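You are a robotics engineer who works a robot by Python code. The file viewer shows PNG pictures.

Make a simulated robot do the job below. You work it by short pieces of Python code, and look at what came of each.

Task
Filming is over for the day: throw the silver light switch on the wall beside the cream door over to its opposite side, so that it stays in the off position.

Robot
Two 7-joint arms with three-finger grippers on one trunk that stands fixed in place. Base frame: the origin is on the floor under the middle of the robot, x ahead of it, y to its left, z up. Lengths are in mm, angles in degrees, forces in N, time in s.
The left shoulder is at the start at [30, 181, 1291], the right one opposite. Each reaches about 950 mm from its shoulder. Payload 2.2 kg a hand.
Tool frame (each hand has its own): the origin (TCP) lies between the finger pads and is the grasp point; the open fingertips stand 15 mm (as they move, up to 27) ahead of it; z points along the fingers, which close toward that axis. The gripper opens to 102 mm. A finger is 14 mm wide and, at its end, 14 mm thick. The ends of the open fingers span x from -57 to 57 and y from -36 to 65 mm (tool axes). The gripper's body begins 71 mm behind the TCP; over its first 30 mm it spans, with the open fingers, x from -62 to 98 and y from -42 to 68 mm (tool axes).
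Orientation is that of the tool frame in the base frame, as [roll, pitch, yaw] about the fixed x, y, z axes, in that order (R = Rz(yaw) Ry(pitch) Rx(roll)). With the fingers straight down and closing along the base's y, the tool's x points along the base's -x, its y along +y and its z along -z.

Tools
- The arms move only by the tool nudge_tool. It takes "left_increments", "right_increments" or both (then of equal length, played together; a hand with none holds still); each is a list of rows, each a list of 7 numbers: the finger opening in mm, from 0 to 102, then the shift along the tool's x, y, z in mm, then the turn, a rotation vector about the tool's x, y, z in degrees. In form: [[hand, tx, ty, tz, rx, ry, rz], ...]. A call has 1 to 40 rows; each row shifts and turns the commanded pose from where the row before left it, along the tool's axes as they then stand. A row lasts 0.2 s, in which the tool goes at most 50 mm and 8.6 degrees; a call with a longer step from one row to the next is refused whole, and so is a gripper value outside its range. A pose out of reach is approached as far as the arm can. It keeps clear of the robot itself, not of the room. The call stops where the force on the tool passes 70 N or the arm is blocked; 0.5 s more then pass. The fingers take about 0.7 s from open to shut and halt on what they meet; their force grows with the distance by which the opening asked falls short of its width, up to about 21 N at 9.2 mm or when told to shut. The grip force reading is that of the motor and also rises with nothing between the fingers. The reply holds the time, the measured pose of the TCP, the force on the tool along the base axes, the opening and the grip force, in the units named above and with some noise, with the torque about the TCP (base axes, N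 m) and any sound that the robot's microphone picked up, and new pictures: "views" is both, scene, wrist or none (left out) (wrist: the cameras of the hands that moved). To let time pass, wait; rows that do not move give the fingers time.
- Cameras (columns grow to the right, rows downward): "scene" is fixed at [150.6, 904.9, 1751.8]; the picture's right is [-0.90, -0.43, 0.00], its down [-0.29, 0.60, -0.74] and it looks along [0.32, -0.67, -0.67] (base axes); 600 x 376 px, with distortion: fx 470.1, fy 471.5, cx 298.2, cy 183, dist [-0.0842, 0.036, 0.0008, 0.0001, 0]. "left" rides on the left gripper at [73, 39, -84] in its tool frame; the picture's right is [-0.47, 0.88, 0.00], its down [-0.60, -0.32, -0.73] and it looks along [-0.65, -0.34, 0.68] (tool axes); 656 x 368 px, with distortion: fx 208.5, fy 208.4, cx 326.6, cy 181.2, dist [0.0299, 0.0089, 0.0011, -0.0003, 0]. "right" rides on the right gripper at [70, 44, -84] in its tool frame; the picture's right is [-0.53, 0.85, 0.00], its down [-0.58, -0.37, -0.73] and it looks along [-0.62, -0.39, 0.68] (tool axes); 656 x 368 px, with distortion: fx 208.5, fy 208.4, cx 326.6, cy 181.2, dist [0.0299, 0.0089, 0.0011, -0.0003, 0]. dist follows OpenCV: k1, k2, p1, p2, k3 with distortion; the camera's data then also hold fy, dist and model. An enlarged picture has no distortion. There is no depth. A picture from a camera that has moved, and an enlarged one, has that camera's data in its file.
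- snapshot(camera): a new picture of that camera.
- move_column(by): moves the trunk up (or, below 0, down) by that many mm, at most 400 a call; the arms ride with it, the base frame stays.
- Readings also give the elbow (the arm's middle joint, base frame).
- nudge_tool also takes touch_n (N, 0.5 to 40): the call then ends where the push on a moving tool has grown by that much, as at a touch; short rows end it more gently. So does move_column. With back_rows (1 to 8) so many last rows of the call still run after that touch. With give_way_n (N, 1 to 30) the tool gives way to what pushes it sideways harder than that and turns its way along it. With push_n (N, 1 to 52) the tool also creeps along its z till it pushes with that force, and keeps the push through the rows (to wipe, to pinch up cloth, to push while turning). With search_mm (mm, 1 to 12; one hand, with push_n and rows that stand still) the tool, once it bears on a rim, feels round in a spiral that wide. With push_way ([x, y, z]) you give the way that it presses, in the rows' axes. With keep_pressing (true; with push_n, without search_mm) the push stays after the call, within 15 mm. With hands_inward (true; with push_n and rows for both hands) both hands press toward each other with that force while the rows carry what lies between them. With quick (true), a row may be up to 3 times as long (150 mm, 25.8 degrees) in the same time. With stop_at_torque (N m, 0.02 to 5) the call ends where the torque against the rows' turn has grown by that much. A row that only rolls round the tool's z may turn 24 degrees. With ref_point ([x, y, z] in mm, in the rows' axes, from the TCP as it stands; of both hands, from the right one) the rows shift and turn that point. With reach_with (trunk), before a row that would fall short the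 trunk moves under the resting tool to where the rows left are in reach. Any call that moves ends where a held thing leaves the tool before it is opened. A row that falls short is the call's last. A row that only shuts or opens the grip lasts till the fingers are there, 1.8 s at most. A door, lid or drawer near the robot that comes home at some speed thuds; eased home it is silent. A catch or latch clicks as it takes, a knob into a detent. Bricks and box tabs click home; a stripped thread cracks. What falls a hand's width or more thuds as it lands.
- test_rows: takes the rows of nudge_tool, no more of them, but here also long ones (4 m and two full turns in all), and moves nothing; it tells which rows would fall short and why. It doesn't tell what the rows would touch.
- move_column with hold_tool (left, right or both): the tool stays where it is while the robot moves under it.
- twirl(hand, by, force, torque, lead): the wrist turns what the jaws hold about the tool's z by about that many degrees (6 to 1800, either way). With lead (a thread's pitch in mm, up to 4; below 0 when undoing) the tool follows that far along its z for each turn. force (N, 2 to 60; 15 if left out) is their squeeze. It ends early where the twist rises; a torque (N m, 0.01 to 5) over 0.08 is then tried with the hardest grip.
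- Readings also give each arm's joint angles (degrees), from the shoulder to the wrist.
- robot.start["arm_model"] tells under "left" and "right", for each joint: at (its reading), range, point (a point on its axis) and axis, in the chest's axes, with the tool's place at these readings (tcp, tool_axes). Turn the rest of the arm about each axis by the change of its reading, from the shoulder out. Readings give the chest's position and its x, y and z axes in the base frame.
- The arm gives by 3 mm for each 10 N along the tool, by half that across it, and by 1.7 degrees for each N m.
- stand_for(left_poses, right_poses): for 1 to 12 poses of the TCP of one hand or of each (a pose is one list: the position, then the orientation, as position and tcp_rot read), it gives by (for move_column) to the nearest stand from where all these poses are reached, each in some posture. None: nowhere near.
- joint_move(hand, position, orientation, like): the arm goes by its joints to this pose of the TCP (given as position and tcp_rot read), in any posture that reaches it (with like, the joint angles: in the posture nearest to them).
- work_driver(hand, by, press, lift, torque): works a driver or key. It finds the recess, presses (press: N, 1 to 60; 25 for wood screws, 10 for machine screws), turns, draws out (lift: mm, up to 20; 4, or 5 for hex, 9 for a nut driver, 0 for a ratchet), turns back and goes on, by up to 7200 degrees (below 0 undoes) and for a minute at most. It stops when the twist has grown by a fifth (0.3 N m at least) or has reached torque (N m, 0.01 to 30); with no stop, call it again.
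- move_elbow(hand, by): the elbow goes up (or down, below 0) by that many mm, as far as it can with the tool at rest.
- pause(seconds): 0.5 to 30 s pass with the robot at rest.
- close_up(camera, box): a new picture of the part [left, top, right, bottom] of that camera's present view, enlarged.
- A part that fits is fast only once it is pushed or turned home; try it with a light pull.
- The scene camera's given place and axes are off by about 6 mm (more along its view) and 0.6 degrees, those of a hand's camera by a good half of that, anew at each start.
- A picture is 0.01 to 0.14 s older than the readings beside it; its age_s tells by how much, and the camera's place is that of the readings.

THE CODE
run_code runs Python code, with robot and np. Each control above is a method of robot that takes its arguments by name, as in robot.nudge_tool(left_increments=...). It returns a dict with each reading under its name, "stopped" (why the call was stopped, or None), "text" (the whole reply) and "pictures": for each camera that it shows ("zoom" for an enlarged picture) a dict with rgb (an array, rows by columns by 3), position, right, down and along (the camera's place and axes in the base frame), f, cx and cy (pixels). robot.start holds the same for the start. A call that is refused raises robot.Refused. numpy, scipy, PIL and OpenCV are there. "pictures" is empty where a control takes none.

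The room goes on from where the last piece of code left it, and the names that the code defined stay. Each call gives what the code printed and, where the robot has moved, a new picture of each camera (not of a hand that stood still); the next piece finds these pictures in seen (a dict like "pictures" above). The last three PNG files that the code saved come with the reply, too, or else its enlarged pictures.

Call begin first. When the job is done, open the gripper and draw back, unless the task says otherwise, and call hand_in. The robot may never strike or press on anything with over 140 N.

Request:
begin()

```text
The code runs in /workdir/runs/start0.
time_s: 0.0
left_position: [375.8, 573.8, 1333.8]
left_tcp_rot: [180.0, 0.0, -179.9]
left_contact_force: [0.6, -0.4, 0.2]
left_moment: [-0.02, -0.01, 0.0]
left_opening: 100.0
left_gripper_force: 0.1
left_joint angles: [38.5, 7.3, 1.8, 82.7, -16.1, 75.8, -36.2]
left_elbow: [99.5, 361.7, 1612.2]
right_position: [419.3, 12.6, 1297.1]
right_tcp_rot: [-179.9, -0.1, -180.0]
right_contact_force: [-0.7, -0.3, 0.3]
right_moment: [0.02, -0.02, 0.02]
right_opening: 99.7
right_gripper_force: 0.1
right_joint angles: [-34.2, 19.4, 3.0, 105.0, -18.2, 65.3, 43.6]
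right_elbow: [169.3, -206.6, 1638.8]
trunk travel left (down, up): [-375.0, 165.0]
chest position: [2.2, 0.9, 1289.2]
chest axes: [[1.0, 0.0, -0.0023], [0.0, 1.0, -0.0017], [0.0023, 0.0017, 1.0]]
at 0 s; pictures: scene, right, left
```

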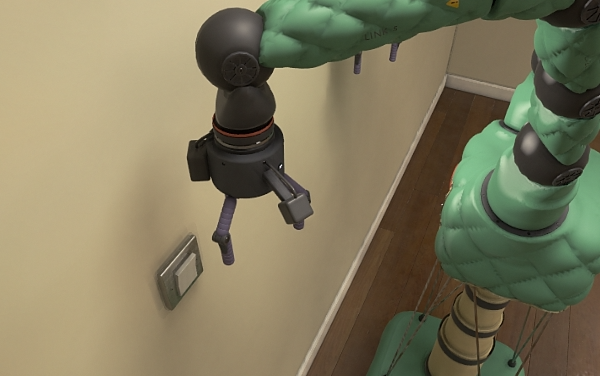

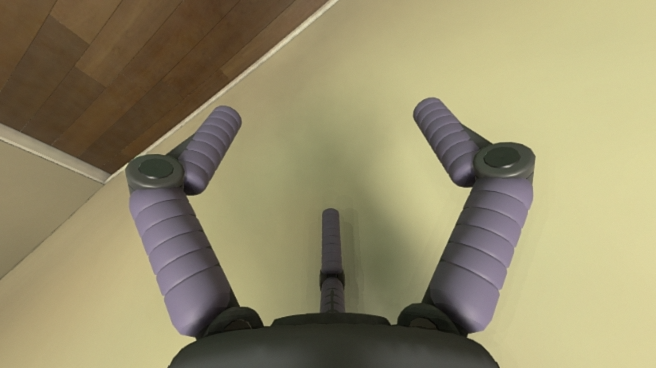

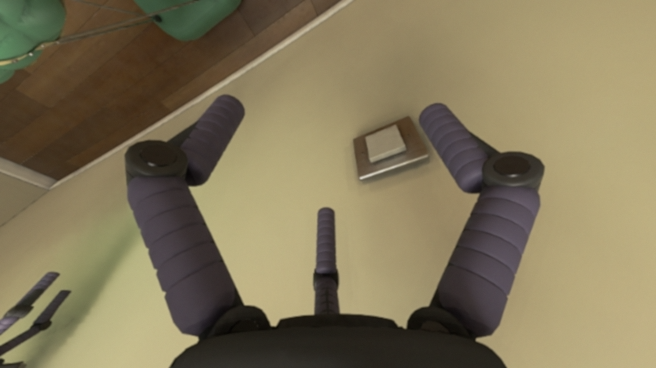

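```python
from PIL import Image
import cv2
print(robot.start.keys())
for k,v in robot.start['pictures'].items():
    print(k,{a:(b if a!='rgb' else b.shape) for a,b in v.items()})
print(robot.start['arm_model'])
a=robot.close_up(camera='scene',box=[130,220,230,320])
b=robot.close_up(camera='left',box=[340,100,440,200])
for r in (a,b):
    print({a:(b if a!='rgb' else b.shape) for a,b in r['pictures']['zoom'].items()})
```

```text
dict_keys(['stopped', 'text', 'time_s', 'left_position', 'left_tcp_rot', 'left_contact_force', 'left_moment', 'left_opening', 'left_gripper_force', 'left_joint angles', 'left_elbow', 'right_position', 'right_tcp_rot', 'right_contact_force', 'right_moment', 'right_opening', 'right_gripper_force', 'right_joint angles', 'right_elbow', 'trunk travel left (down, up)', 'chest position', 'chest axes', 'pictures', 'arm_model'])
scene {'position': array([ 150.6,  904.9, 1751.8]), 'right': array([-0.9027, -0.4302,  0.    ]), 'down': array([-0.2882,  0.6046, -0.7425]), 'along': array([ 0.3195, -0.6703, -0.6698]), 'f': 470.1, 'cx': 298.2, 'cy': 183.0, 'fy': 471.5, 'dist': array([-0.0842,  0.036 ,  0.0008,  0.0001,  0.    ]), 'model': 'radial', 'age_s': 0.044, 'rgb': (376, 600, 3)}
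right {'position': array([ 349.6,   58.4, 1379.9]), 'right': array([ 0.5343,  0.8453, -0.0012]), 'down': array([ 0.5781, -0.3643,  0.7301]), 'along': array([ 0.6168, -0.3908, -0.6834]), 'f': 208.5, 'cx': 326.6, 'cy': 181.2, 'fy': 208.4, 'dist': array([ 0.0299,  0.0089,  0.0011, -0.0003,  0.    ]), 'model': 'radial', 'age_s': 0.024, 'rgb': (368, 656, 3)}
left {'position': array([ 304. ,  613. , 1418.6]), 'right': array([ 4.640e-01,  8.858e-01, -5.000e-04]), 'down': array([ 0.6051, -0.3165,  0.7305]), 'along': array([ 0.6469, -0.3392, -0.6829]), 'f': 208.5, 'cx': 326.6, 'cy': 181.2, 'fy': 208.4, 'dist': array([ 0.0299,  0.0089,  0.0011, -0.0003,  0.    ]), 'model': 'radial', 'age_s': 0.033, 'rgb': (368, 656, 3)}
{'left': {'at': [38.45, 7.31, 1.8, 82.66, -16.07, 75.83, -36.16], 'range': [[-129.0, 129.0], [-84.0, 118.0], [-26.0, 95.0], [2.0, 147.0], [-164.0, 164.0], [-115.0, 115.0], [-172.0, 172.0]], 'point': [[27.4, 121.9, -155.7], [27.0, 179.1, 1.7], [45.3, 256.4, 171.2], [97.5, 356.7, 325.2], [185.0, 433.8, 334.2], [369.1, 568.6, 277.9], [369.4, 568.8, 207.9]], 'axis': [[-0.0022, 0.3413, 0.94], [-0.6212, 0.7361, -0.2687], [-0.6212, 0.7361, -0.2687], [-0.6212, 0.7361, -0.2687], [-0.7833, -0.5737, 0.2394], [-0.5909, 0.8068, 0.0], [-0.0045, -0.0033, 1.0]], 'slides': [False, False, False, False, False, False, False], 'tcp': [370.1, 569.3, 49.4], 'tool_axes': [[-1.0, -0.0011, -0.0045], [-0.0011, 1.0, 0.0033], [0.0045, 0.0033, -1.0]]}, 'right': {'at': [-34.16, 19.37, 2.99, 104.98, -18.2, 65.29, 43.65], 'range': [[-129.0, 129.0], [-84.0, 118.0], [-26.0, 95.0], [2.0, 147.0], [-164.0, 164.0], [-115.0, 115.0], [-172.0, 172.0]], 'point': [[27.4, -125.7, -156.2], [27.0, -183.4, 1.1], [78.0, -211.5, 179.0], [165.7, -210.1, 348.7], [257.5, -138.9, 335.8], [412.4, 8.7, 238.5], [412.6, 8.9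, 168.5]], 'axis': [[0.0021, 0.3445, -0.9388], [-0.5622, 0.7768, 0.2838], [-0.5622, 0.7768, 0.2838], [-0.5622, 0.7768, 0.2838], [0.6588, 0.628, -0.4142], [-0.6902, 0.7236, -0.0006], [0.0034, 0.0024, -1.0]], 'slides': [False, False, False, False, False, False, False], 'tcp': [413.1, 9.3, 10.0], 'tool_axes': [[-1.0, 0.0, -0.0034], [0.0, 1.0, 0.0024], [0.0034, 0.0024, -1.0]]}}
{'position': array([ 150.6,  904.9, 1751.8]), 'right': array([-0.9027, -0.4302,  0.    ]), 'down': array([-0.2882,  0.6046, -0.7425]), 'along': array([ 0.3195, -0.6703, -0.6698]), 'f': 1739.2, 'cx': 742.7, 'cy': -136.9, 'age_s': 0.044, 'rgb': (377, 600, 3)}
{'position': array([ 304. ,  613. , 1418.6]), 'right': array([ 4.640e-01,  8.858e-01, -5.000e-04]), 'down': array([ 0.6051, -0.3165,  0.7305]), 'along': array([ 0.6469, -0.3392, -0.6829]), 'f': 779.6, 'cx': 92.8, 'cy': 302.7, 'age_s': 0.033, 'rgb': (373, 656, 3)}
at 0 s; pictures: 002_zoom.png, 003_zoom.png
```

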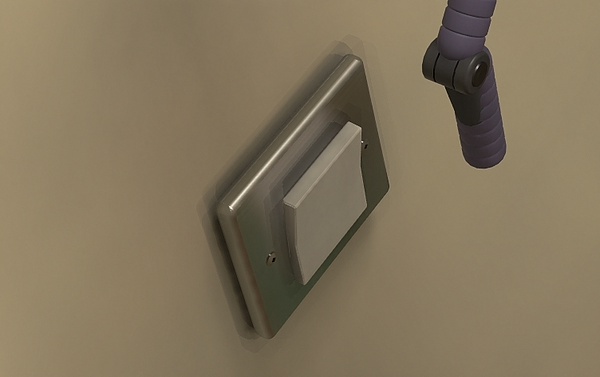

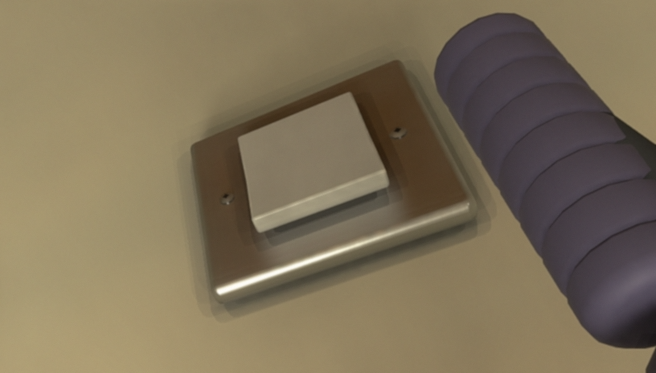

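```python
A=a['pictures']['zoom'];B=b['pictures']['zoom']
def ray(c,u,v):
    if 'dist' in c:
        K=np.array([[c['f'],0,c['cx']],[0,c.get('fy',c['f']),c['cy']],[0,0,1]])
        x,y=cv2.undistortPoints(np.array([[[u,v]]],float),K,np.array(c['dist'])).ravel()
    else:
        x=(u-c['cx'])/c['f'];y=(v-c['cy'])/c['f']
    d=c['along']+x*c['right']+y*c['down']
    return np.array(c['position']),d/np.linalg.norm(d)
def tri(*obs):
    M=np.zeros((3,3));r=np.zeros(3);rs=[ray(*o) for o in obs]
    for p,d in rs:
        P=np.eye(3)-np.outer(d,d);M+=P;r+=P@p
    X=np.linalg.solve(M,r)
    return X.round(1),[round(float(np.linalg.norm(np.cross(X-p,d))),1) for p,d in rs]
for n,p,q in [('screwHi',(271,259),(398,133)),('screwLo',(365,145),(227,199)),('TL',(227,210),(470,207)),('TR',(356,58),(218,291)),('BR',(389,188),(192,147)),('BL',(269,336),(399,62)),
 ('rTL',(296,207),(386,173)),('rTR',(361,129),(254,220)),('rBL',(305,285),(351,93)),('rBR',(367,206),(238,137))]:
    print(n,tri((A,*p),(B,*q)))
```

```text
screwHi (array([ 477.6,  632.8, 1205.7]), [2.1, 2.1])
screwLo (array([ 473.7,  575.5, 1210.8]), [2.0, 2.0])
TL (array([ 480.5,  642.2, 1245.3]), [1.7, 1.7])
TR (array([ 476.1,  566.8, 1250.3]), [0.6, 0.6])
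BR (array([ 476.8,  565. , 1169.7]), [2.5, 2.5])
BL (array([ 480. ,  642.9, 1166.3]), [2.0, 2.0])
rTL (array([ 466.3,  624.4, 1234.2]), [2.2, 2.2])
rTR (array([ 464.9,  584.6, 1235.5]), [2.1, 2.1])
rBL (array([ 474.1,  624.2, 1180. ]), [2.5, 2.5])
rBR (array([ 472.7,  583.5, 1181.4]), [2.1, 2.1])
at 0 s; pictures: none, as the robot has not moved
```

```python
from scipy.spatial.transform import Rotation as Ro
def Rof(r,h='left'): return Ro.from_euler('xyz',r[h+'_tcp_rot'],degrees=True).as_matrix()
cmdP=np.array(robot.start['left_position'],float);cmdR=Rof(robot.start)
def rows_to(P,R,grip,step=30,ang=7,P0=None,R0=None):
    P0=cmdP if P0 is None else P0; R0=cmdR if R0 is None else R0
    rv=Ro.from_matrix(R0.T@R).as_rotvec(degrees=True)
    d=np.array(P,float)-P0
    n=max(1,int(np.ceil(max(np.linalg.norm(d)/step,np.linalg.norm(rv)/ang))))
    rows=[];Rc=R0.copy()
    for i in range(n):
        rows.append([grip,*(Rc.T@d/n).tolist(),*(rv/n).tolist()])
        Rc=Rc@Ro.from_rotvec(rv/n,degrees=True).as_matrix()
    return rows
def show(r):
    print({k:r[k] for k in ('stopped','time_s','left_position','left_tcp_rot','left_contact_force','left_opening','left_joint angles','left_elbow') if k in r})
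def go(P,R,grip,step=30,ang=7,**kw):
    global cmdP,cmdR
    rows=rows_to(P,R,grip,step,ang)
    r=robot.nudge_tool(left_increments=rows,**kw)
    cmdP=np.array(P,float);cmdR=R.copy()
    print(r['text'])
    return r
Rz=lambda a:Ro.from_euler('z',a,degrees=True).as_matrix()
Ry=lambda a:Ro.from_euler('y',a,degrees=True).as_matrix()
Rx=lambda a:Ro.from_euler('x',a,degrees=True).as_matrix()
R00=cmdR.copy()
R1=Rx(25)@Rz(85)@R00
P1=[300,640,1350]
print(robot.test_rows(left_increments=rows_to(P1,R1,100))['text'])
```

```text
every row is in reach
at 0 s; pictures: scene
```

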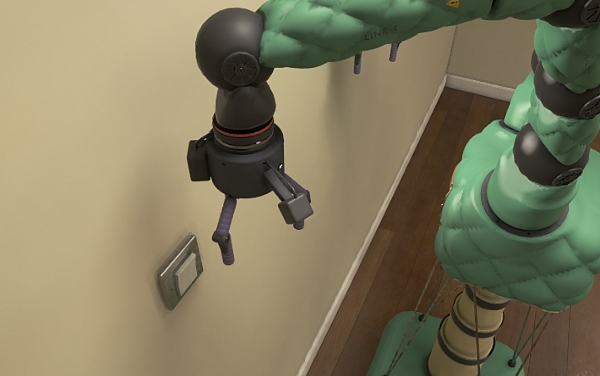

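```python
r1=go(P1,R1,100,views='both')
```

```text
time_s: 4.0
left_position: [299.9, 637.7, 1350.7]
left_tcp_rot: [178.1, 24.8, -95.1]
left_contact_force: [0.3, 0.1, -0.4]
left_moment: [-0.03, -0.03, -0.02]
left_opening: 100.0
left_gripper_force: 0.1
left_joint angles: [42.7, -8.0, 8.4, 95.3, -38.2, 56.5, 56.2]
left_elbow: [40.0, 316.6, 1637.8]
right_position: [418.9, 12.6, 1297.2]
right_tcp_rot: [-179.9, -0.1, -180.0]
right_contact_force: [0.0, -0.3, 0.0]
right_moment: [0.01, -0.02, 0.02]
right_opening: 99.7
right_gripper_force: 0.1
right_joint angles: [-34.2, 19.5, 3.0, 104.9, -18.2, 65.4, 43.6]
right_elbow: [169.3, -206.6, 1638.8]
left joints allow a turn about the tool's z of: [220.0, -110.0]
trunk travel left (down, up): [-375.0, 165.0]
chest position: [1.4, 1.5, 1289.3]
chest axes: [[1.0, 0.0, -0.002], [0.0, 1.0, -0.0015], [0.002, 0.0015, 1.0]]
at 4 s; pictures: scene, left
```

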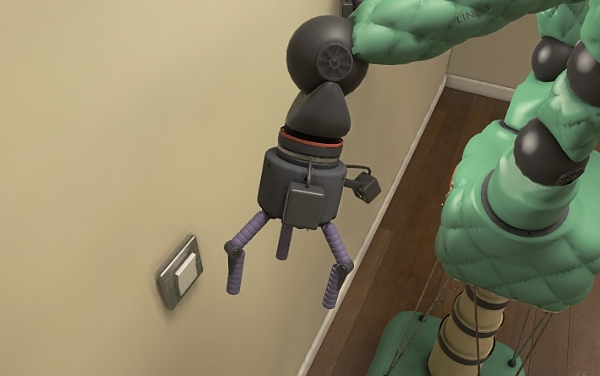

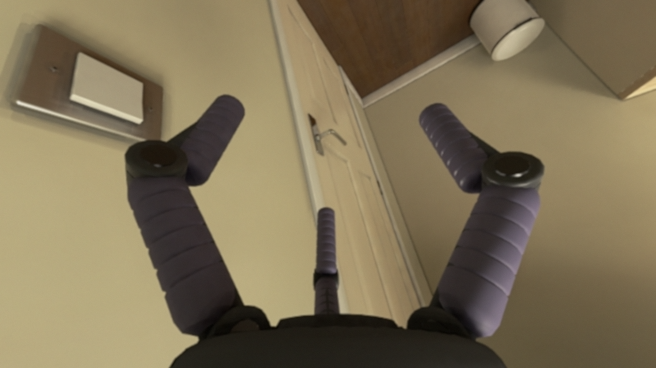

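```python
c=robot.close_up(camera='left',box=[0,10,190,150]);C=c['pictures']['zoom']
print({a:(b if a!='rgb' else b.shape) for a,b in C.items()})
s0=robot.close_up(camera='scene',box=[145,228,215,314])
```

```text
{'position': array([ 255.1,  540.6, 1396.7]), 'right': array([-0.8442,  0.4873,  0.2234]), 'down': array([0.3627, 0.2121, 0.9074]), 'along': array([ 0.3949,  0.847 , -0.3559]), 'f': 570.2, 'cx': 880.7, 'cy': 451.7, 'age_s': 0.049, 'rgb': (373, 656, 3)}
at 4 s; pictures: 008_zoom.png, 009_zoom.png
```

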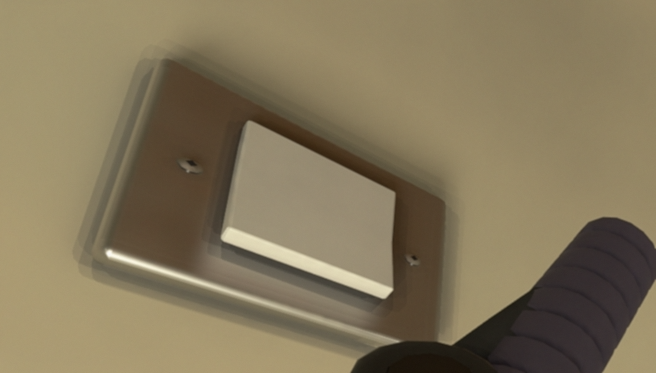

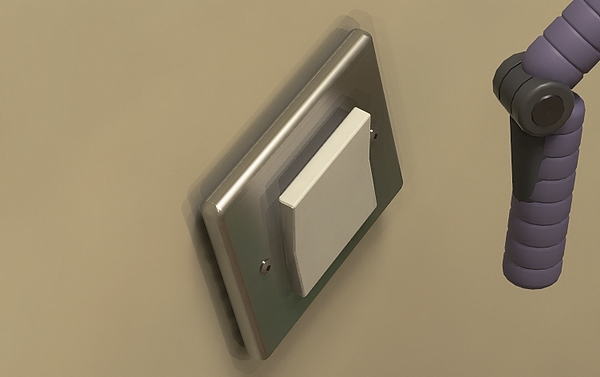

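```python
for n,p,q,s in [('screwHi',(271,259),(398,133),(412,260)),('screwLo',(365,145),(227,199),(189,165)),
 ('rTL',(296,207),(386,173),(393,286)),('rTR',(361,129),(254,220),(227,227)),('rBL',(305,285),(351,93),(395,192)),('rBR',(367,206),(238,137),(248,121))]:
    print(n,tri((A,*p),(B,*q),(C,*s)),tri((B,*q),(C,*s)),tri((A,*p),(C,*s)))
# wall direction from skirting top
S=robot.start['pictures']['scene']
def onz(c,u,v,z):
    p,d=ray(c,u,v);return (p+d*(z-p[2])/d[2]).round(0)
print([onz(S,u,v,0) for u,v in [(447,86),(306,375)]])
Rf=np.array([[0,0,1],[0,1,0],[-1,0,0]],float) # columns: tool x=-Z, y=+Y, z=+X
for roll in (0,-45,-90,45,90):
    R=Rf@Rz(roll)
    print(roll,robot.test_rows(left_increments=rows_to([390,604,1228],R,0))['text'])
```

```text
screwHi (array([ 481.9,  630.6, 1199.2]), [2.4, 3.5, 2.1]) (array([ 496.4,  634.2, 1186. ]), [0.1, 0.1]) (array([ 481.4,  629.2, 1197.6]), [1.2, 1.2])
screwLo (array([ 481.4,  570. , 1199.4]), [2.7, 4.2, 2.3]) (array([ 497.8,  569.7, 1184.4]), [0.2, 0.2]) (array([ 480.3,  568.4, 1198.1]), [1.1, 1.1])
rTL (array([ 471.9,  621.3, 1225.3]), [2.4, 4.7, 2.8]) (array([ 490.7,  625.7, 1208.9]), [1.0, 1.0]) (array([ 471.1,  619.6, 1223.1]), [0.4, 0.4])
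rTR (array([ 472.4,  579.4, 1224.8]), [2.8, 4.3, 2.4]) (array([ 489. ,  579.7, 1211. ]), [0.2, 0.2]) (array([ 471.3,  577.6, 1223.4]), [1.3, 1.3])
rBL (array([ 478.9,  621.5, 1171.8]), [2.6, 4.2, 2.2]) (array([ 495. ,  625. , 1154.6]), [0.4, 0.4]) (array([ 477.9,  620. , 1170.1]), [1.0, 1.0])
rBR (array([ 478.8,  579.2, 1171.6]), [2.6, 3.7, 2.0]) (array([ 492.9,  579.5, 1156.9]), [0.1, 0.1]) (array([ 477.8,  577.7, 1170.6]), [1.3, 1.3])
[array([  458., -2271.,     0.]), array([484., 136.,   0.])]
0 every row is in reach
-45 every row is in reach
-90 every row is in reach
45 left hand would fall short: row 9, 10, 11, 12, 13, 14, 15, 16, 17, 18, 19 (row 9: the arm would meet the robot's body; short by 5.0 mm and 4.0 degrees; another posture of the arm reaches the last pose; with reach_with the robot looks for a place from which the rows are in reach)
90 left hand would fall short: row 12, 13, 14, 15, 16, 17, 18, 19, 20, 21, 22, 23 (row 12: the arm would meet the robot's body; short by 5.0 mm and 6.0 degrees; another posture of the arm reaches the last pose; with reach_with the robot looks for a place from which the rows are in reach)
at 4 s; pictures: scene
```

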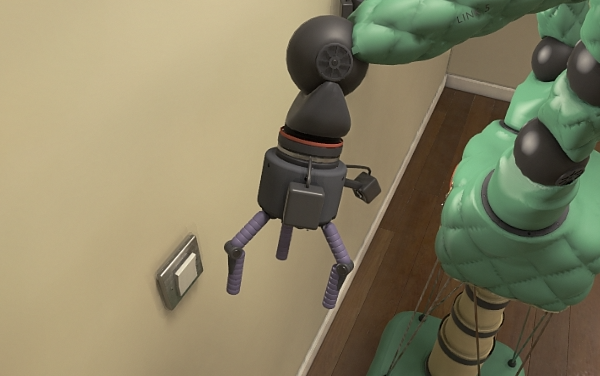

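```python
R2=Ry(15)@Rf@Rz(-30)
P2=[375,602,1235]
print(robot.test_rows(left_increments=rows_to(P2,R2,0))['text'])
r2=go(P2,R2,0,views='both')
```

```text
every row is in reach
time_s: 7.2
left_position: [374.3, 601.2, 1235.8]
left_tcp_rot: [-117.7, 56.8, -113.9]
left_contact_force: [-0.7, -0.4, -1.0]
left_moment: [0.02, -0.02, 0.03]
left_opening: 0.4
left_gripper_force: 21.0
left_joint angles: [72.7, -16.5, 55.3, 83.0, 89.6, 63.9, -109.8]
left_elbow: [56.4, 367.8, 1541.2]
right_position: [418.9, 12.5, 1297.3]
right_tcp_rot: [-179.9, -0.1, -180.0]
right_contact_force: [0.1, -0.1, 0.2]
right_moment: [0.0, 0.02, -0.02]
right_opening: 99.7
right_gripper_force: 0.1
right_joint angles: [-34.2, 19.4, 2.9, 104.8, -18.1, 65.7, 43.5]
right_elbow: [171.9, -207.1, 1637.8]
left joints allow a turn about the tool's z of: [70.0, -290.0]
trunk travel left (down, up): [-375.0, 165.0]
chest position: [2.4, 2.7, 1287.4]
chest axes: [[1.0, 0.0, -0.0019], [0.0, 1.0, -0.0017], [0.0019, 0.0017, 1.0]]
at 7 s; pictures: scene, left
```

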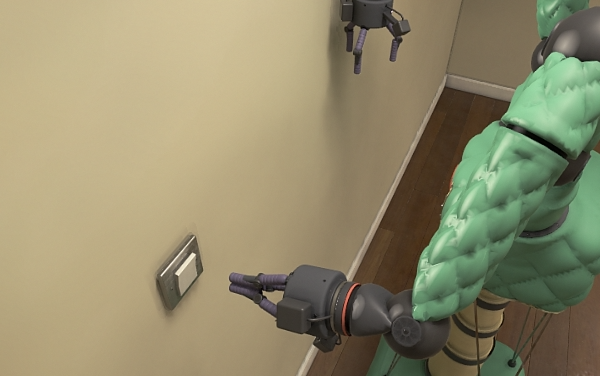

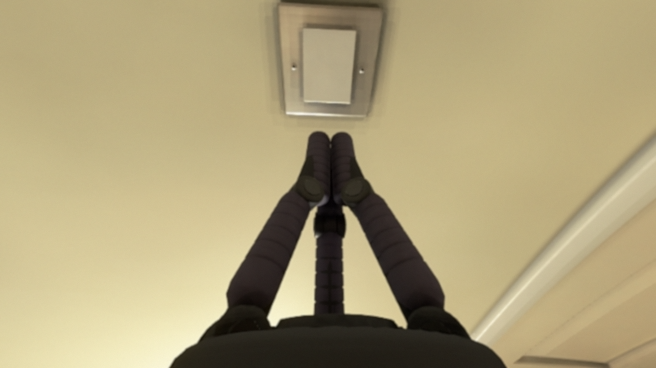

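```python
d=robot.close_up(camera='left',box=[250,0,410,160]);D=d['pictures']['zoom']
print({a:(b if a!='rgb' else b.shape) for a,b in D.items()})
e=robot.close_up(camera='scene',box=[150,225,290,320]);E=e['pictures']['zoom']
print({a:(b if a!='rgb' else b.shape) for a,b in E.items()})
```

```text
{'position': array([ 272.9,  597.6, 1178.3]), 'right': array([-0.0095,  0.9991, -0.0424]), 'down': array([-0.5326,  0.0307,  0.8459]), 'along': array([0.8464, 0.0306, 0.5317]), 'f': 498.4, 'cx': 319.8, 'cy': 423.5, 'age_s': 0.044, 'rgb': (373, 656, 3)}
{'position': array([ 150.6,  904.9, 1751.8]), 'right': array([-0.9027, -0.4302,  0.    ]), 'down': array([-0.2882,  0.6046, -0.7425]), 'along': array([ 0.3195, -0.6703, -0.6698]), 'f': 1832.4, 'cx': 608.9, 'cy': -163.4, 'age_s': 0.021, 'rgb': (377, 600, 3)}
at 7 s; pictures: 019_zoom.png, 020_zoom.png
```

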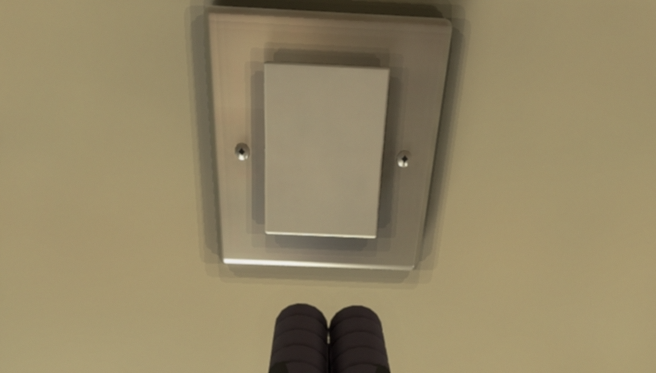

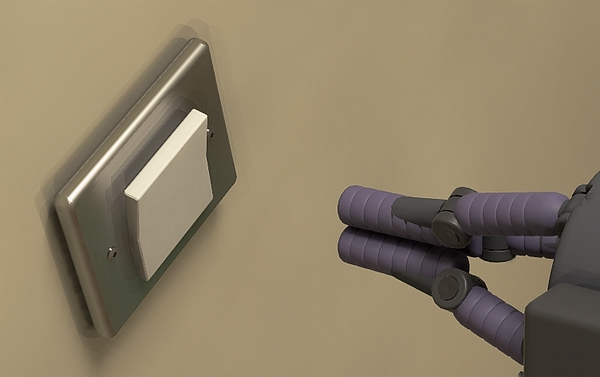

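```python
for n,p,q,s,t in [('screwHi',(271,259),(398,133),(412,260),(404,159)),('screwLo',(365,145),(227,199),(189,165),(242,152)),
 ('rTL',(296,207),(386,173),(393,286),(376,236)),('rTR',(361,129),(254,220),(227,227),(266,232)),('rBL',(305,285),(351,93),(395,192),(388,69)),('rBR',(367,206),(238,137),(248,121),(265,65))]:
    print(n,tri((B,*q),(C,*s),(D,*t)),tri((A,*p),(D,*t)))
def proj(c,X):
    v=np.array(X)-c['position'];z=v@c['along']
    return (round(c['cx']+c['f']*(v@c['right'])/z),round(c['cy']+c['f']*(v@c['down'])/z))
Rm=Rof(r2);Pm=np.array(r2['left_position'])
for L in (15,20,25,27):
  for ang in (90,210,330):
    X=Pm+Rm@np.array([8.3*np.cos(np.radians(ang)),8.3*np.sin(np.radians(ang)),L])
    print(L,ang,X.round(1),proj(E,X),proj(D,X))
```

```text
screwHi (array([ 490.3,  632.7, 1192.4]), [1.0, 1.4, 0.5]) (array([ 482. ,  629.9, 1193.2]), [1.8, 1.8])
screwLo (array([ 490.2,  570.2, 1192.5]), [1.3, 1.8, 0.7]) (array([ 481.5,  569.4, 1193.6]), [2.4, 2.4])
rTL (array([ 480.4,  623.5, 1219. ]), [2.0, 2.6, 0.8]) (array([ 472.2,  620.6, 1219.3]), [2.4, 2.4])
rTR (array([ 480.5,  579.8, 1219.3]), [1.6, 2.0, 0.7]) (array([ 472.3,  578.8, 1219.4]), [2.2, 2.2])
rBL (array([ 486.9,  623.2, 1164.5]), [1.6, 1.9, 0.6]) (array([ 478.3,  620.6, 1166.4]), [1.6, 1.6])
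rBR (array([ 486.1,  579.7, 1165.2]), [1.2, 1.7, 0.7]) (array([ 478. ,  579. , 1167.2]), [2.0, 2.0])
15 90 [ 387.8  608.3 1228. ] (355, 251) (350, 348)
15 210 [ 390.9  601.2 1240. ] (355, 210) (319, 384)
15 330 [ 387.7  594.  1228. ] (377, 219) (292, 346)
20 90 [ 392.6  608.3 1226.7] (344, 248) (349, 335)
20 210 [ 395.8  601.1 1238.7] (343, 208) (319, 372)
20 330 [ 392.6  593.9 1226.7] (366, 216) (293, 334)
25 90 [ 397.4  608.3 1225.4] (332, 245) (348, 324)
25 210 [ 400.6  601.1 1237.5] (332, 205) (319, 360)
25 330 [ 397.4  593.9 1225.4] (354, 214) (294, 322)
27 90 [ 399.4  608.3 1224.9] (327, 244) (348, 319)
27 210 [ 402.5  601.1 1237. ] (327, 204) (319, 355)
27 330 [ 399.3  593.9 1224.9] (349, 213) (294, 317)
at 7 s; pictures: none, as the robot has not moved
```

```python
r3=go([435,602,1208],R2,0,step=12,touch_n=5,views='both')
f=robot.close_up(camera='left',box=[240,40,420,200]);F=f['pictures']['zoom']
g=robot.close_up(camera='scene',box=[150,225,250,320]);G=g['pictures']['zoom']
```

```text
time_s: 10.3
left_position: [434.1, 600.5, 1210.3]
left_tcp_rot: [-117.9, 56.8, -114.0]
left_contact_force: [0.2, 0.4, 1.0]
left_moment: [0.03, 0.01, 0.0]
left_opening: 0.4
left_gripper_force: 21.4
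left_joint angles: [65.5, -10.3, 56.2, 77.6, 94.5, 57.8, -111.9]
left_elbow: [80.3, 389.9, 1520.6]
right_position: [419.1, 12.7, 1297.2]
right_tcp_rot: [-179.9, -0.1, -180.0]
right_contact_force: [-0.1, 0.2, 0.0]
right_moment: [0.01, 0.0, 0.02]
right_opening: 99.7
right_gripper_force: 0.1
right_joint angles: [-34.2, 19.4, 2.9, 104.8, -18.1, 65.7, 43.6]
right_elbow: [171.9, -207.1, 1637.8]
left joints allow a turn about the tool's z of: [70.0, -290.0]
trunk travel left (down, up): [-375.0, 165.0]
chest position: [2.7, 2.8, 1287.3]
chest axes: [[1.0, 0.0, -0.0021], [0.0, 1.0, -0.0018], [0.0021, 0.0018, 1.0]]
at 10 s; pictures: scene, left, 022_zoom.png, 023_zoom.png
```

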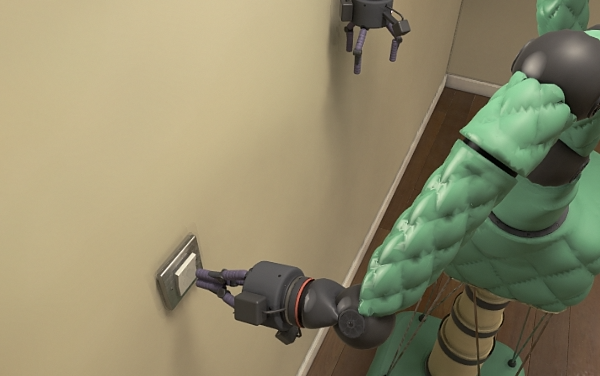

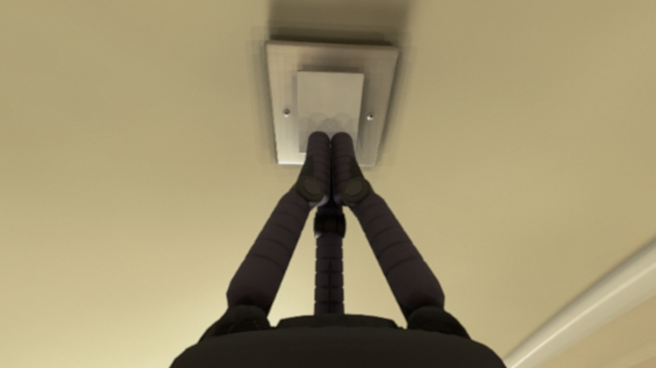

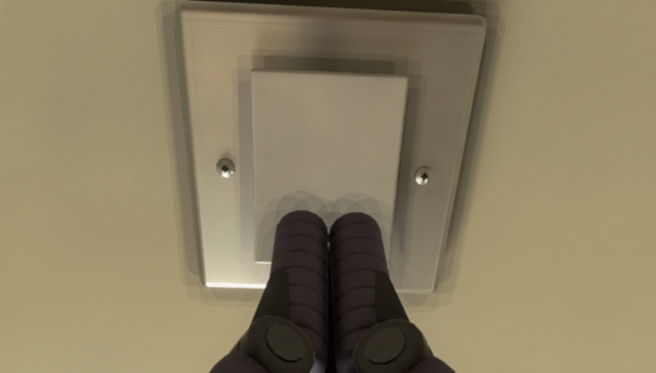

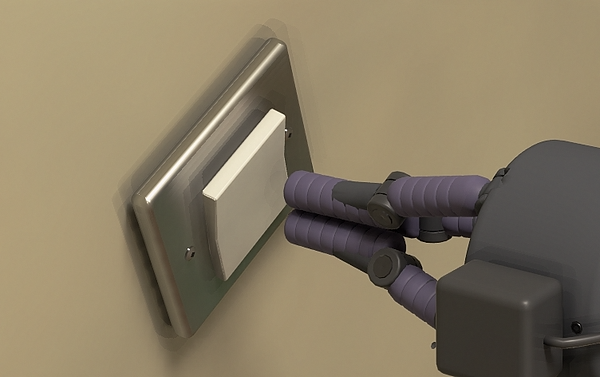

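```python
for n,t,u in [('screwHi',(404,159),(423,176)),('screwLo',(242,152),(226,168)),('rBL',(388,69),(408,76)),('rBR',(265,65),(252,71))]:
    print(n,tri((D,*t),(F,*u)))
dx=(R2.T@np.array([1.,0,0])).tolist()
def push(n,s): return [[0,*(np.array(dx)*s).tolist(),0,0,0] for _ in range(n)]
r4=robot.nudge_tool(left_increments=push(4,2.5)+push(22,1.0),touch_n=6,views='both')
print(r4['text'])
g2=robot.close_up(camera='scene',box=[150,225,250,320])
f2=robot.close_up(camera='left',box=[240,40,420,200])
```

```text
screwHi (array([ 493.8,  633.7, 1193. ]), [0.3, 0.3])
screwLo (array([ 496.7,  569.7, 1193.6]), [0.1, 0.1])
rBL (array([ 492.7,  624.3, 1164.4]), [0.7, 0.7])
rBR (array([ 497.7,  579.1, 1165.1]), [0.0, 0.0])
time_s: 15.0
left_position: [456.4, 601.6, 1210.2]
left_tcp_rot: [-117.9, 56.8, -113.9]
left_contact_force: [-3.0, 0.1, -0.2]
left_moment: [0.01, -0.06, 0.08]
left_opening: 0.4
left_gripper_force: 20.7
left_joint angles: [63.0, -8.2, 55.8, 75.5, 95.7, 55.7, -111.5]
left_elbow: [92.8, 394.2, 1513.2]
right_position: [419.1, 12.4, 1297.2]
right_tcp_rot: [-179.9, -0.1, -180.0]
right_contact_force: [-0.9, -0.1, 0.5]
right_moment: [0.0, 0.01, 0.01]
right_opening: 99.7
right_gripper_force: 0.1
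right_joint angles: [-34.1, 19.5, 2.9, 104.7, -18.1, 65.7, 43.5]
right_elbow: [169.5, -205.8, 1636.7]
left joints allow a turn about the tool's z of: [80.0, -290.0]
trunk travel left (down, up): [-373.0, 167.0]
chest position: [2.2, 2.8, 1287.3]
chest axes: [[1.0, -0.0001, -0.0017], [0.0001, 1.0, -0.0017], [0.0017, 0.0017, 1.0]]
heard: click
stopped in row 21 (left hand): the force on the tool changed by as much as was asked; the commanded pose now lies on the row's line, as far along as the tool got
at 15 s; pictures: scene, left, 026_zoom.png, 027_zoom.png
```

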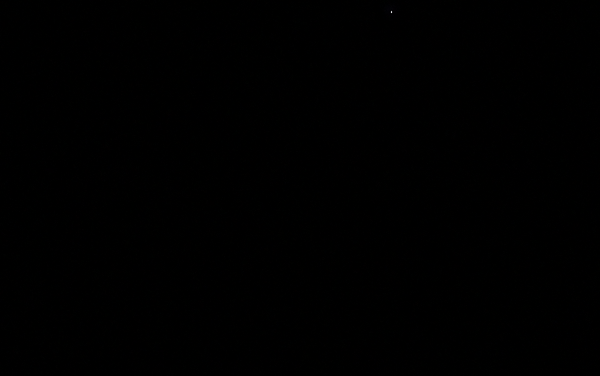

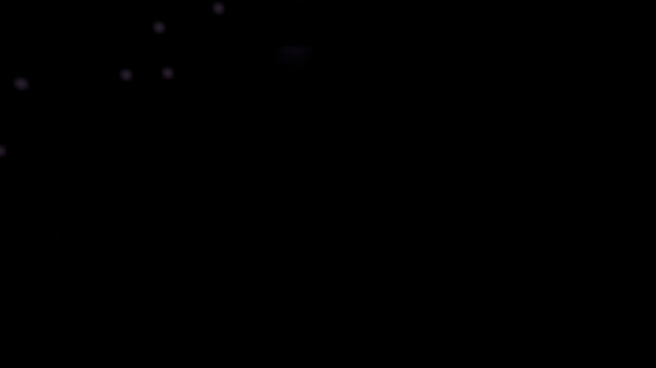

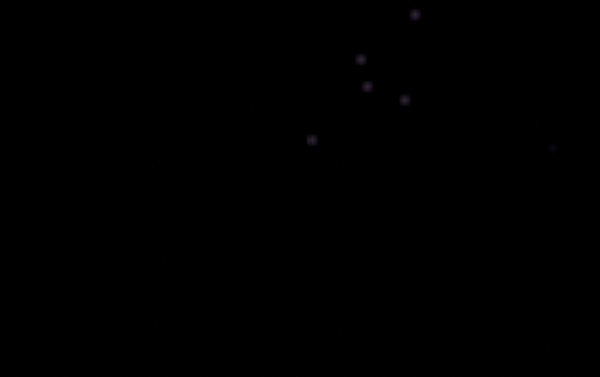

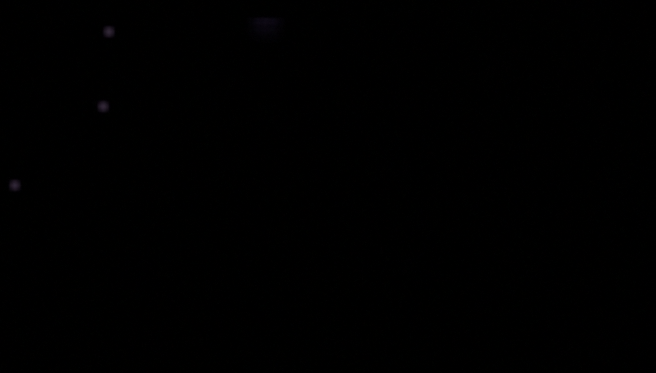

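```python
r5=robot.nudge_tool(left_increments=push(3,-3)+push(7,-15),views='none')
print(r5['text'])
r6=robot.nudge_tool(left_increments=[[100,0,0,0,0,0,0]]*3,views='none')
r7=robot.pause(seconds=8);print(r7['text'])
for cam,box in (('scene',[150,225,250,320]),('left',[250,0,410,160])):
    ims=[robot.close_up(camera=cam,box=box)['pictures']['zoom']['rgb'].astype(float) for _ in range(3)]
    m=np.mean(ims,0);print(cam,m.mean(),m.max())
    m=cv2.GaussianBlur(m,(0,0),2)
    Image.fromarray(np.clip(m/max(np.percentile(m,99),1)*220,0,255).astype(np.uint8)).save(f'dark_{cam}.png')
```

```text
time_s: 17.4
left_position: [343.1, 601.4, 1208.5]
left_tcp_rot: [-118.0, 56.8, -114.0]
left_contact_force: [-0.1, -0.9, 0.3]
left_moment: [-0.01, 0.0, 0.01]
left_opening: 0.4
left_gripper_force: 20.9
left_joint angles: [77.3, -15.7, 57.7, 83.1, 88.4, 67.6, -113.3]
left_elbow: [53.3, 379.4, 1532.7]
right_position: [418.8, 12.6, 1297.3]
right_tcp_rot: [-179.9, -0.1, -180.0]
right_contact_force: [-0.5, 0.6, -1.2]
right_moment: [-0.01, 0.0, 0.0]
right_opening: 99.7
right_gripper_force: 0.0
right_joint angles: [-34.2, 19.5, 2.9, 104.7, -18.1, 65.7, 43.6]
right_elbow: [169.5, -205.8, 1636.7]
left joints allow a turn about the tool's z of: [70.0, -290.0]
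trunk travel left (down, up): [-373.0, 167.0]
chest position: [2.1, 2.6, 1287.3]
chest axes: [[1.0, -0.0001, -0.0017], [0.0001, 1.0, -0.0016], [0.0017, 0.0016, 1.0]]
time_s: 27.2
left_position: [342.8, 601.3, 1210.6]
left_tcp_rot: [-117.4, 56.9, -113.6]
left_contact_force: [-0.2, -0.1, -0.9]
left_mean force: [0.08, 0.07, 0.08]
left_moment: [-0.03, 0.04, 0.02]
left_opening: 98.2
left_gripper_force: 0.2
left_joint angles: [77.4, -15.5, 57.7, 82.9, 88.5, 67.9, -113.4]
left_elbow: [52.3, 376.0, 1530.7]
right_position: [419.0, 12.6, 1297.2]
right_tcp_rot: [-179.9, -0.1, -180.0]
right_contact_force: [0.1, 0.3, -0.7]
right_mean force: [0.02, -0.1, -0.02]
right_moment: [-0.01, -0.01, -0.01]
right_opening: 99.7
right_gripper_force: 0.0
right_joint angles: [-34.2, 19.4, 2.9, 104.7, -18.1, 65.7, 43.6]
right_elbow: [164.4, -207.4, 1633.9]
trunk travel left (down, up): [-373.0, 167.0]
chest position: [2.3, 2.7, 1287.3]
chest axes: [[1.0, 0.0, -0.0018], [0.0, 1.0, -0.0017], [0.0018, 0.0017, 1.0]]
scene 0.3065649867374005 55.0
left 0.26055039705893035 2.0
at 27 s; pictures: scene, left, dark_scene.png, dark_left.png
```

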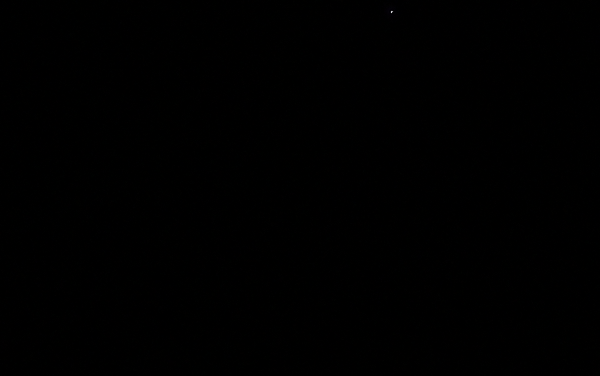

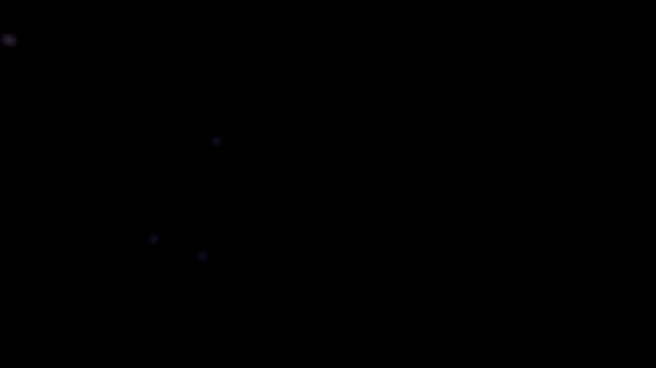

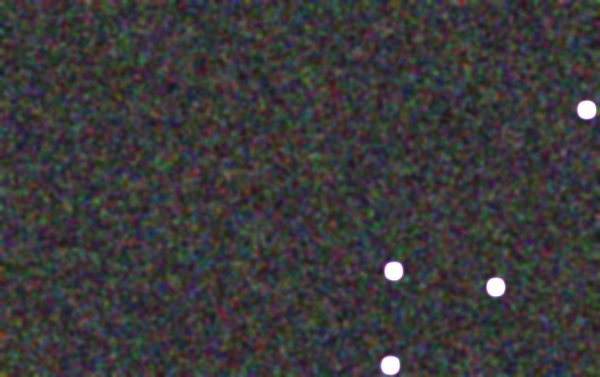

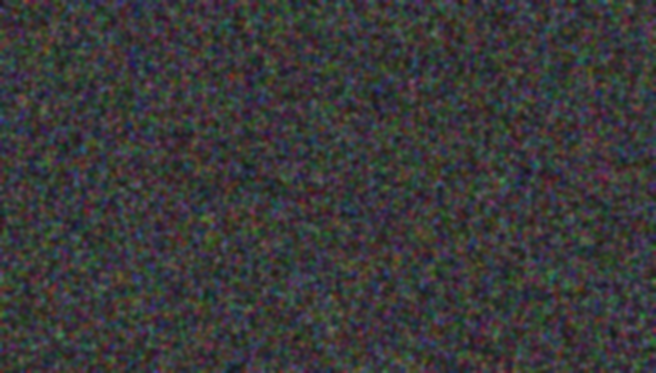

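Request:
hand_in()

```text
Handed in.
```

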